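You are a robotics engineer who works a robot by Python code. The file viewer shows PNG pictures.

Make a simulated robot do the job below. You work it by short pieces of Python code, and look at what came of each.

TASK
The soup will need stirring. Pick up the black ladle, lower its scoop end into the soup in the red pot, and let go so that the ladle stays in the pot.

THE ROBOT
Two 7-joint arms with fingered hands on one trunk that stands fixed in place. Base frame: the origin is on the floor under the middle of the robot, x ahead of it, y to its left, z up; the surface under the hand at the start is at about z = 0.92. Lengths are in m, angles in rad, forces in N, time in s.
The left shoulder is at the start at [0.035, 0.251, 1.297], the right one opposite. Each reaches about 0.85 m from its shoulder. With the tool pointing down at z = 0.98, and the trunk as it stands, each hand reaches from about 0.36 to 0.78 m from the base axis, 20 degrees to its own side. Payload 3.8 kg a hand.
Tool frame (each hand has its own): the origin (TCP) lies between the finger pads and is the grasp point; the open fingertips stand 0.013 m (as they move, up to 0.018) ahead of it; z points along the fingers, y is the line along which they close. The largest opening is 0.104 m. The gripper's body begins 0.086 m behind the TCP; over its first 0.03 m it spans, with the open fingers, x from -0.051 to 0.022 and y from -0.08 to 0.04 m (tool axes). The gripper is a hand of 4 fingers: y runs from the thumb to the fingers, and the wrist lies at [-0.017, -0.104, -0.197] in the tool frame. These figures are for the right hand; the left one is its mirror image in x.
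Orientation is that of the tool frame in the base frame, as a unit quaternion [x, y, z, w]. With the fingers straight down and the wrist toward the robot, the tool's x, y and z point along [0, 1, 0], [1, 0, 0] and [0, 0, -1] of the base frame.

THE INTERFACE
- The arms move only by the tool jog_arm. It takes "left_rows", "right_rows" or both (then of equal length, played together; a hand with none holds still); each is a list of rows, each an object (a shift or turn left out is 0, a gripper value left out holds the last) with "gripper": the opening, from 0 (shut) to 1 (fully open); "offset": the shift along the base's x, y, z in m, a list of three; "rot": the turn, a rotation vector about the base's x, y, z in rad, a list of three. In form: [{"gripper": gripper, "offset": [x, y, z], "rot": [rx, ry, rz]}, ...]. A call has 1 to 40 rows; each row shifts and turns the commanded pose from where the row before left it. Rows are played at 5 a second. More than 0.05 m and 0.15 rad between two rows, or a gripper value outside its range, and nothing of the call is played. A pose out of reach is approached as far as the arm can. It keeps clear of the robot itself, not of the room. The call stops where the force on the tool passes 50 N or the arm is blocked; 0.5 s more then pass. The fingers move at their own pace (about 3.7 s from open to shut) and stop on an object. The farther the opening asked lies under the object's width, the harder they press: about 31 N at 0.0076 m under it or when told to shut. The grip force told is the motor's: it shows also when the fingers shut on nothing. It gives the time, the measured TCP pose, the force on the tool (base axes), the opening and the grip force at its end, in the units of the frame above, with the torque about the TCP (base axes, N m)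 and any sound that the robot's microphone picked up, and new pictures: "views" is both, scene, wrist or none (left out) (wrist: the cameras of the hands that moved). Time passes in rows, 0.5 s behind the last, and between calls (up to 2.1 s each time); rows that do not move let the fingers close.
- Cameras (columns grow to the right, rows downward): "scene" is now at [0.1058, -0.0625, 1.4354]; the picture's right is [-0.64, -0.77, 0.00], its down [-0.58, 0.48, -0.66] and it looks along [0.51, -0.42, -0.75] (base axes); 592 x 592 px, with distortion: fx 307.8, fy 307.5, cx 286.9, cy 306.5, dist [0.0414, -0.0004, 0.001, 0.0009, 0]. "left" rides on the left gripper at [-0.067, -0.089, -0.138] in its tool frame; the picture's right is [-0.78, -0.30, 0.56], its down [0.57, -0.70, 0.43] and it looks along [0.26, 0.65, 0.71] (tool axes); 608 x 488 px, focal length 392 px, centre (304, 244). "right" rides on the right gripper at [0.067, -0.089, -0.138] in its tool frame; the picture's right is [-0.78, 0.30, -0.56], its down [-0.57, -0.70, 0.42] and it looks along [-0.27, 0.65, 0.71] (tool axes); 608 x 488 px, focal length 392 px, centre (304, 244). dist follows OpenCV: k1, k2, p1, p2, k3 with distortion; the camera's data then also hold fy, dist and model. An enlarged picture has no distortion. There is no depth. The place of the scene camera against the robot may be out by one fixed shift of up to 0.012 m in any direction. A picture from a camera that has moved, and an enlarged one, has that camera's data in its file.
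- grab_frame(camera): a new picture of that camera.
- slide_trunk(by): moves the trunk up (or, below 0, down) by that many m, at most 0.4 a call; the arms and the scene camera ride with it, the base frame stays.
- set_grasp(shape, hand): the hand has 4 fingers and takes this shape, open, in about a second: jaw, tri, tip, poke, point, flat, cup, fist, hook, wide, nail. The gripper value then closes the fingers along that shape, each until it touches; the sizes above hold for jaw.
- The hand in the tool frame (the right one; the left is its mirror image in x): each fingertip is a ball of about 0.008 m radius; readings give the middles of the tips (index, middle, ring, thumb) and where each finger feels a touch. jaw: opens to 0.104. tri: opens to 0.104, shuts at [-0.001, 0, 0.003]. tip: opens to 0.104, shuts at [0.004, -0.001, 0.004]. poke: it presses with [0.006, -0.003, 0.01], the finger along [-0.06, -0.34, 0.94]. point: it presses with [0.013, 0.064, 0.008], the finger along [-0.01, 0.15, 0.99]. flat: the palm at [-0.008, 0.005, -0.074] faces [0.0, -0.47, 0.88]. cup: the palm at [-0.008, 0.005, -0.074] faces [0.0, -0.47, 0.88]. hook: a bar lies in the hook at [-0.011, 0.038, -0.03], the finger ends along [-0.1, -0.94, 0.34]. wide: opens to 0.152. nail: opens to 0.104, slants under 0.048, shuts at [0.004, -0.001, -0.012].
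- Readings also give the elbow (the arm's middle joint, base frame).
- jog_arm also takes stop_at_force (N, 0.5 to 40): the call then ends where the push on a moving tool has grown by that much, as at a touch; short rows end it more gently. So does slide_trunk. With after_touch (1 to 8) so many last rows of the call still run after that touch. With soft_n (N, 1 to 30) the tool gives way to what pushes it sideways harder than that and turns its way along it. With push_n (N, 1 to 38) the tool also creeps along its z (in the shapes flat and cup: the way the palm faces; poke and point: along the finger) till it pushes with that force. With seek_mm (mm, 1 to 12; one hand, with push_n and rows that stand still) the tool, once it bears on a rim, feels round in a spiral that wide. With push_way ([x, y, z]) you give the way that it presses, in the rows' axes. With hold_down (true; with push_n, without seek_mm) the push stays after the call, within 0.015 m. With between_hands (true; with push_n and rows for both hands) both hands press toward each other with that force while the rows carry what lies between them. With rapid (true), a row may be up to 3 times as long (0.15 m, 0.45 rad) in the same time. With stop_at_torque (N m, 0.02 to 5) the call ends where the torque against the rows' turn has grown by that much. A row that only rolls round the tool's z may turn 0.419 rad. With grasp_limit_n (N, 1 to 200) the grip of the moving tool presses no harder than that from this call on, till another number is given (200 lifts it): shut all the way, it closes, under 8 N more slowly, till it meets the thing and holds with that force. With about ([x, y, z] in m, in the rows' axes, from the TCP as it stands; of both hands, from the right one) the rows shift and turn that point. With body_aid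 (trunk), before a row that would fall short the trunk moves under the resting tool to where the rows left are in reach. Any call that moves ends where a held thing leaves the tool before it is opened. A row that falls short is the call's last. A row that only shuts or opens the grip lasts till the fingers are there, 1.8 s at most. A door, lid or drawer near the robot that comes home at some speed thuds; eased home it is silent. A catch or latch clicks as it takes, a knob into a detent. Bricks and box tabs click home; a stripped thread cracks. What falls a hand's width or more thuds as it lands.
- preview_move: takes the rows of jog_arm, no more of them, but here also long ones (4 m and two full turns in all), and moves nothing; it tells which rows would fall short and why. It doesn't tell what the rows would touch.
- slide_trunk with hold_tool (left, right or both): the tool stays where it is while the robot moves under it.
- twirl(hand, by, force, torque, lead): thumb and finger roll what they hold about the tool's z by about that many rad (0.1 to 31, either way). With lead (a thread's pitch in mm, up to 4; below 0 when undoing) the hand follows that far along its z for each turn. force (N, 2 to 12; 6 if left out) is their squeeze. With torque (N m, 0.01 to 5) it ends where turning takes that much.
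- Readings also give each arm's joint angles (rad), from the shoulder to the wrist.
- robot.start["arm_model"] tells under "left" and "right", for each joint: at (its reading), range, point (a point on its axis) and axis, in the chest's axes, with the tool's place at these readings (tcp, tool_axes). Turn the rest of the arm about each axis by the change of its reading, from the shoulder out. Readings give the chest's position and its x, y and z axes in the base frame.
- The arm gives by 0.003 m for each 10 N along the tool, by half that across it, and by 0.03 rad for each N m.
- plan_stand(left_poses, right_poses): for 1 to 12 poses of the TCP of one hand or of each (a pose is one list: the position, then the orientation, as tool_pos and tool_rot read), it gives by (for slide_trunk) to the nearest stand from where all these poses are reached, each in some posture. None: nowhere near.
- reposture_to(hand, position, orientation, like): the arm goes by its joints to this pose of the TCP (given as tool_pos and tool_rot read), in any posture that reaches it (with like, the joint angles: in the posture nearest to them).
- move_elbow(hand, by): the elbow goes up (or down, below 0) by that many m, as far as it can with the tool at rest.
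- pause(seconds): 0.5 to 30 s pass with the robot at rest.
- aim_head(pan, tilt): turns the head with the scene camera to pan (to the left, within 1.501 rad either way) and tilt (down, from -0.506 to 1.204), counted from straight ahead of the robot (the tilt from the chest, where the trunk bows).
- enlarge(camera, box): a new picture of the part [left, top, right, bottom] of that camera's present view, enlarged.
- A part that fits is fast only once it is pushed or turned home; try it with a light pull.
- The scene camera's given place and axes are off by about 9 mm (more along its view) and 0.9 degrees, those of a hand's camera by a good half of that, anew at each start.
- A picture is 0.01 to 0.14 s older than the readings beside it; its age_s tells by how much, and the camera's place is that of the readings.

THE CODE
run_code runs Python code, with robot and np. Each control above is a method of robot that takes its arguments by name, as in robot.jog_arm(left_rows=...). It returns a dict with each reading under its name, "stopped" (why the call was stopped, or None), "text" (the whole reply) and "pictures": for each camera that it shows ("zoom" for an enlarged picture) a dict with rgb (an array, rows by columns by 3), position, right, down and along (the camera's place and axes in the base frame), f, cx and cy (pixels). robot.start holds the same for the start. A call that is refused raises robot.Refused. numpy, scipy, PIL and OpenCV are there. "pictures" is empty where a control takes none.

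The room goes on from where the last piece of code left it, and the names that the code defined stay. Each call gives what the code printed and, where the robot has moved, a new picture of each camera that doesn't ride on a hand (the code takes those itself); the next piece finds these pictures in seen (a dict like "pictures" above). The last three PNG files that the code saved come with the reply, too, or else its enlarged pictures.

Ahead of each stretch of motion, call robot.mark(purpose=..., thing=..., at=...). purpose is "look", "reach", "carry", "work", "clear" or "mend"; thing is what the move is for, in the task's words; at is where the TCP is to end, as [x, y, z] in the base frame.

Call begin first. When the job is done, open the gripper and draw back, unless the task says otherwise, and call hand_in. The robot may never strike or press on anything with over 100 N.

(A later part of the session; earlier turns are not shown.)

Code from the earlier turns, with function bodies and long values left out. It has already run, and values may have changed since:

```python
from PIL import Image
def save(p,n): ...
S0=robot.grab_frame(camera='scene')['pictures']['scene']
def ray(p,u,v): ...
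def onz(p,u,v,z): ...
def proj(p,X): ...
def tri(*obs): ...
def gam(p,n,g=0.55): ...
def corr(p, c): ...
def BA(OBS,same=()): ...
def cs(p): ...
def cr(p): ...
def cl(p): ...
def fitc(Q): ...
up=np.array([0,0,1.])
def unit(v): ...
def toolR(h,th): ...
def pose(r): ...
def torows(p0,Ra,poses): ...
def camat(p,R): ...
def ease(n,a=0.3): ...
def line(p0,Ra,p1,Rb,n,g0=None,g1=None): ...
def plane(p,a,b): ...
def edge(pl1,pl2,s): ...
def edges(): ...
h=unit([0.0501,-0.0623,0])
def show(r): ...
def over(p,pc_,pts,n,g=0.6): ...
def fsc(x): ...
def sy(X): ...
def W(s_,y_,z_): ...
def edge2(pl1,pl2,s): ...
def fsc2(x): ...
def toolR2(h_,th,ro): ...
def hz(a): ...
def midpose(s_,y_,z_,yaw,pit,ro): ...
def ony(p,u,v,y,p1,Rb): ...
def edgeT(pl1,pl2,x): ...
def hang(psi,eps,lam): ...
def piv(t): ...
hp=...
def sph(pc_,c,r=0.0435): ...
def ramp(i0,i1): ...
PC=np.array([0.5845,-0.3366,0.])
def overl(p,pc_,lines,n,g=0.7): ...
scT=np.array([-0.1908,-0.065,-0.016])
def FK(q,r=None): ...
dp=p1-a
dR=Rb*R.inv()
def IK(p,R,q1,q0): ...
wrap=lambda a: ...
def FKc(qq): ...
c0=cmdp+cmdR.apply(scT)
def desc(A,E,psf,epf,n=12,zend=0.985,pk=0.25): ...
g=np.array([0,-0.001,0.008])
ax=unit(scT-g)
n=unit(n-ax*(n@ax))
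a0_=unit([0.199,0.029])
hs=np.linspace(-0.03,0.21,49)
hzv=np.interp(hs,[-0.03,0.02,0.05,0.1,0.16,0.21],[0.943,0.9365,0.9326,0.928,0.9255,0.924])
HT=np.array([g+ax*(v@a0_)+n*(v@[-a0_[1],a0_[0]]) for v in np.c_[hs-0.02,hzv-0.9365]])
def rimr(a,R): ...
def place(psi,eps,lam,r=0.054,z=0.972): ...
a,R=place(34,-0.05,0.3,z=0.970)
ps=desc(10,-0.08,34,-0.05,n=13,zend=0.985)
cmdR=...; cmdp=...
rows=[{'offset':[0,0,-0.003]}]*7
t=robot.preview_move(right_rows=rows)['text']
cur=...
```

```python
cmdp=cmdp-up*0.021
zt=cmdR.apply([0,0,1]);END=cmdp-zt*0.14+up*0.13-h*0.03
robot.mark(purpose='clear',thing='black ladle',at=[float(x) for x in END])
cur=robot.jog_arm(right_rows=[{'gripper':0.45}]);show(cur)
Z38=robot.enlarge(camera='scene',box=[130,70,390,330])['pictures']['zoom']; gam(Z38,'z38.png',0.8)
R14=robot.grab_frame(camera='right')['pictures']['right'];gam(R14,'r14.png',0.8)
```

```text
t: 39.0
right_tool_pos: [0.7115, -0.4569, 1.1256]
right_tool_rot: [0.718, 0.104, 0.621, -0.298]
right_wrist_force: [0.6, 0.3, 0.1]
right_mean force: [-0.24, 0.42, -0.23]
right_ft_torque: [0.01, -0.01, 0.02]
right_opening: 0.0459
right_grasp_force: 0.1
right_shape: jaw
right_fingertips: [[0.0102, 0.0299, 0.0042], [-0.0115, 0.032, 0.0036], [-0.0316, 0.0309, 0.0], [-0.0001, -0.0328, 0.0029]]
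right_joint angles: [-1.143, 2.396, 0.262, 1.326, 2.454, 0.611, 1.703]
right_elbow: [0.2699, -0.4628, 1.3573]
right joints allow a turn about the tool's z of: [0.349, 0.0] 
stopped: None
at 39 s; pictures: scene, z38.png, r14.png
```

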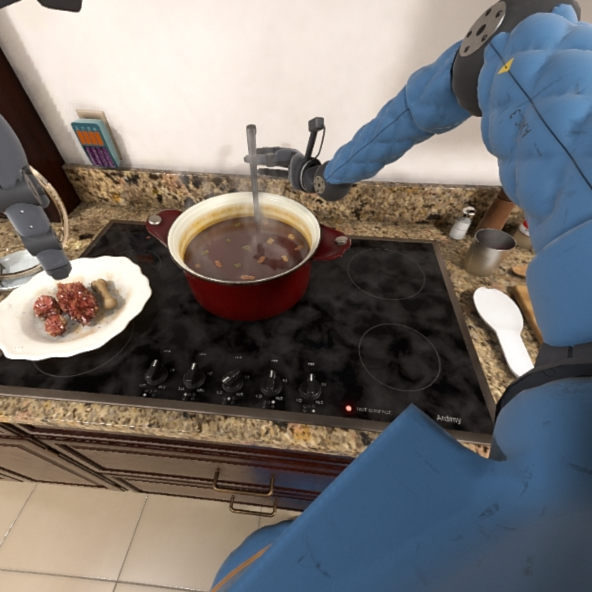

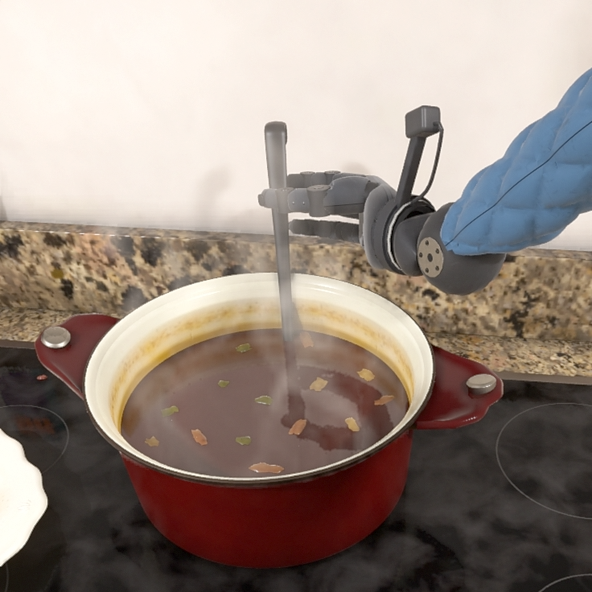

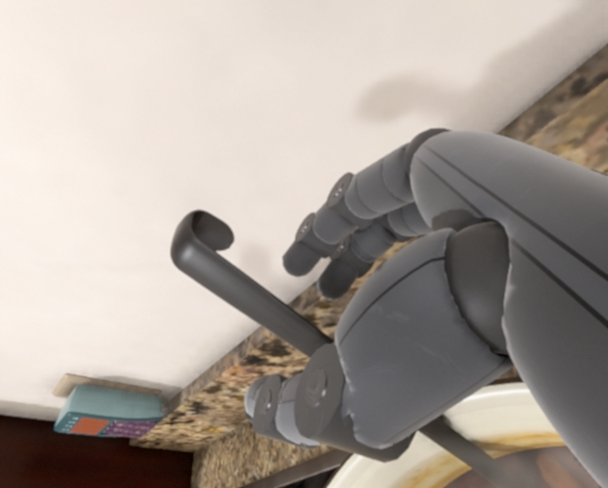

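```python
def away(back,upw,inw,n=10):
    ps=[]
    for i,t in enumerate(ease(n)):
        ps.append((cmdp-zt*back*(1-(1-t)**1.5)+(up*upw-h*inw)*t**1.7,cmdR,0.45+0.55*(i+1)/n))
    return ps
for prm in ((0.15,0.13,0.03),(0.15,0.10,0.0),(0.12,0.10,0.0)):
    ps=away(*prm);rows=torows(cmdp,cmdR,ps);t=robot.preview_move(right_rows=rows)['text'];print(prm,t)
    if 'every row is in reach' in t:
        robot.mark(purpose='clear',thing='black ladle',at=[float(x) for x in ps[-1][0]])
        cur=robot.jog_arm(right_rows=rows);show(cur);cmdp=ps[-1][0]
        Z39=robot.enlarge(camera='scene',box=[130,70,390,330])['pictures']['zoom']; gam(Z39,'z39.png',0.8)
        R15=robot.grab_frame(camera='right')['pictures']['right'];gam(R15,'r15.png',0.8)
        break
```

```text
(0.15, 0.13, 0.03) every row is in reach
right fingertips at the last pose, as now bent (base frame): [[0.59, -0.542, 1.263], [0.586, -0.537, 1.243], [0.578, -0.535, 1.223], [0.554, -0.49, 1.272]]
t: 41.4
right_tool_pos: [0.5702, -0.5166, 1.2623]
right_tool_rot: [0.718, 0.105, 0.62, -0.298]
right_wrist_force: [0.6, 0.0, 0.0]
right_ft_torque: [0.03, 0.0, -0.02]
right_opening: 0.1015
right_grasp_force: 0.0
right_shape: jaw
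right_fingertips: [[0.013, 0.0588, 0.0033], [-0.0112, 0.0597, 0.0037], [-0.0352, 0.0599, 0.0002], [-0.0008, -0.0596, 0.0009]]
right_joint angles: [-0.154, 2.147, -0.346, 1.845, 2.309, 0.417, 1.588]
right_elbow: [0.0929, -0.5253, 1.4549]
right joints allow a turn about the tool's z of: [2.094, -2.094] 
stopped: None
at 41 s; pictures: scene, z39.png, r15.png
```

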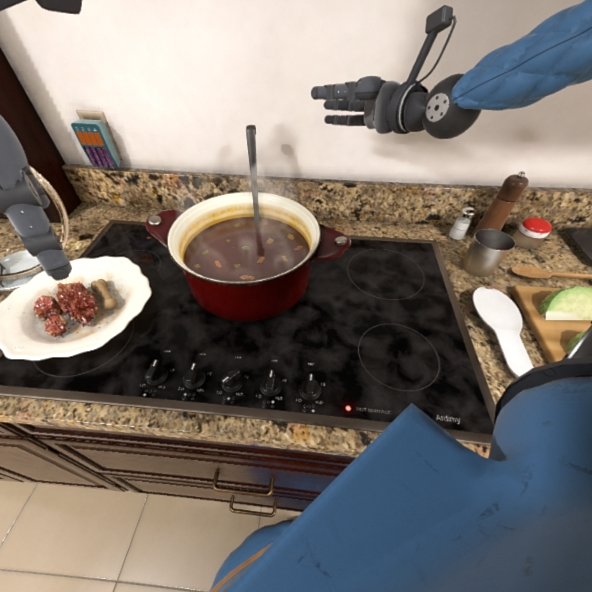

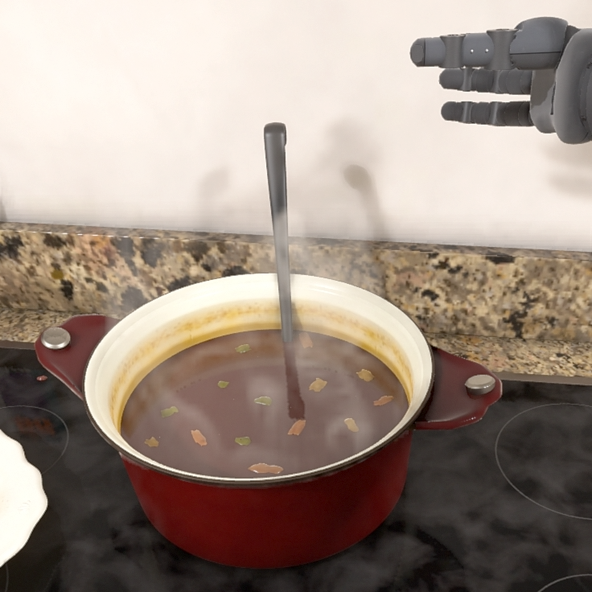

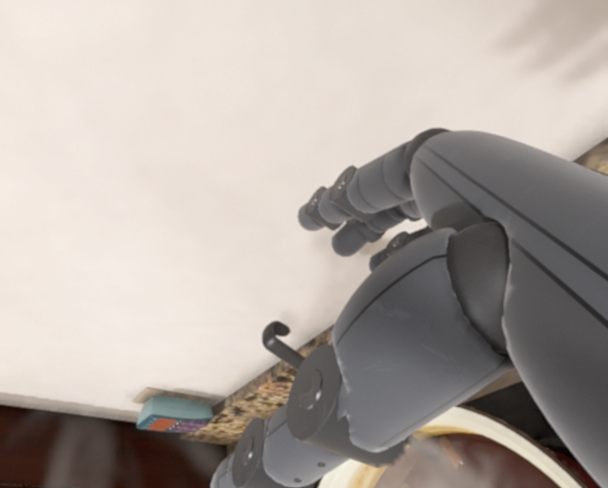

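```python
Za=robot.enlarge(camera='scene',box=[215,110,295,190])['pictures']['zoom']
cur=robot.pause(seconds=3)
Zb=robot.enlarge(camera='scene',box=[215,110,295,190])['pictures']['zoom']
for Z in (Za,Zb):
    m=np.asarray(Z['rgb']).mean(2)[:250]<150;ys,xs=np.nonzero(m);print(ys.min(),xs[ys<ys.min()+60].mean())
Image.fromarray(np.hstack([np.asarray(S0['rgb']),np.asarray(robot.grab_frame(camera='scene')['pictures']['scene']['rgb'])]).astype('uint8')).save('cmp.png')
```

```text
110 267.111328125
110 267.0433204259439
at 44 s; pictures: scene, cmp.png
```

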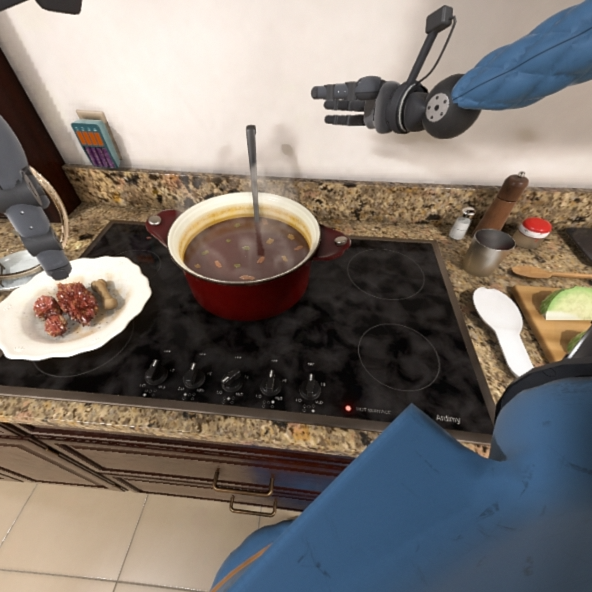

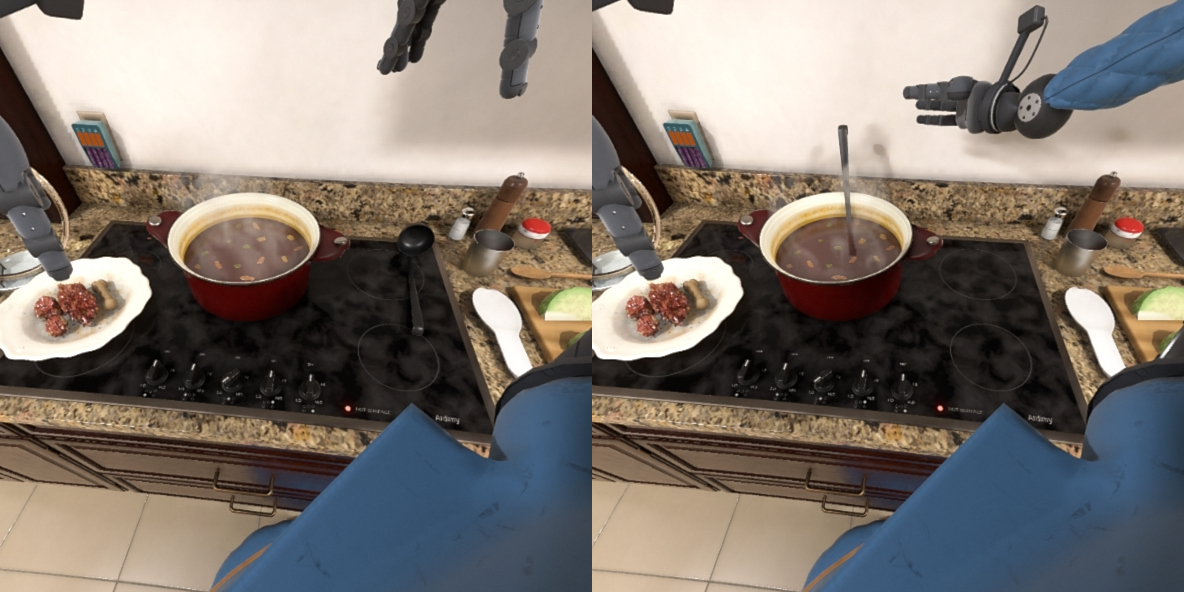

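Request:
hand_in()

```text
Handed in.
```

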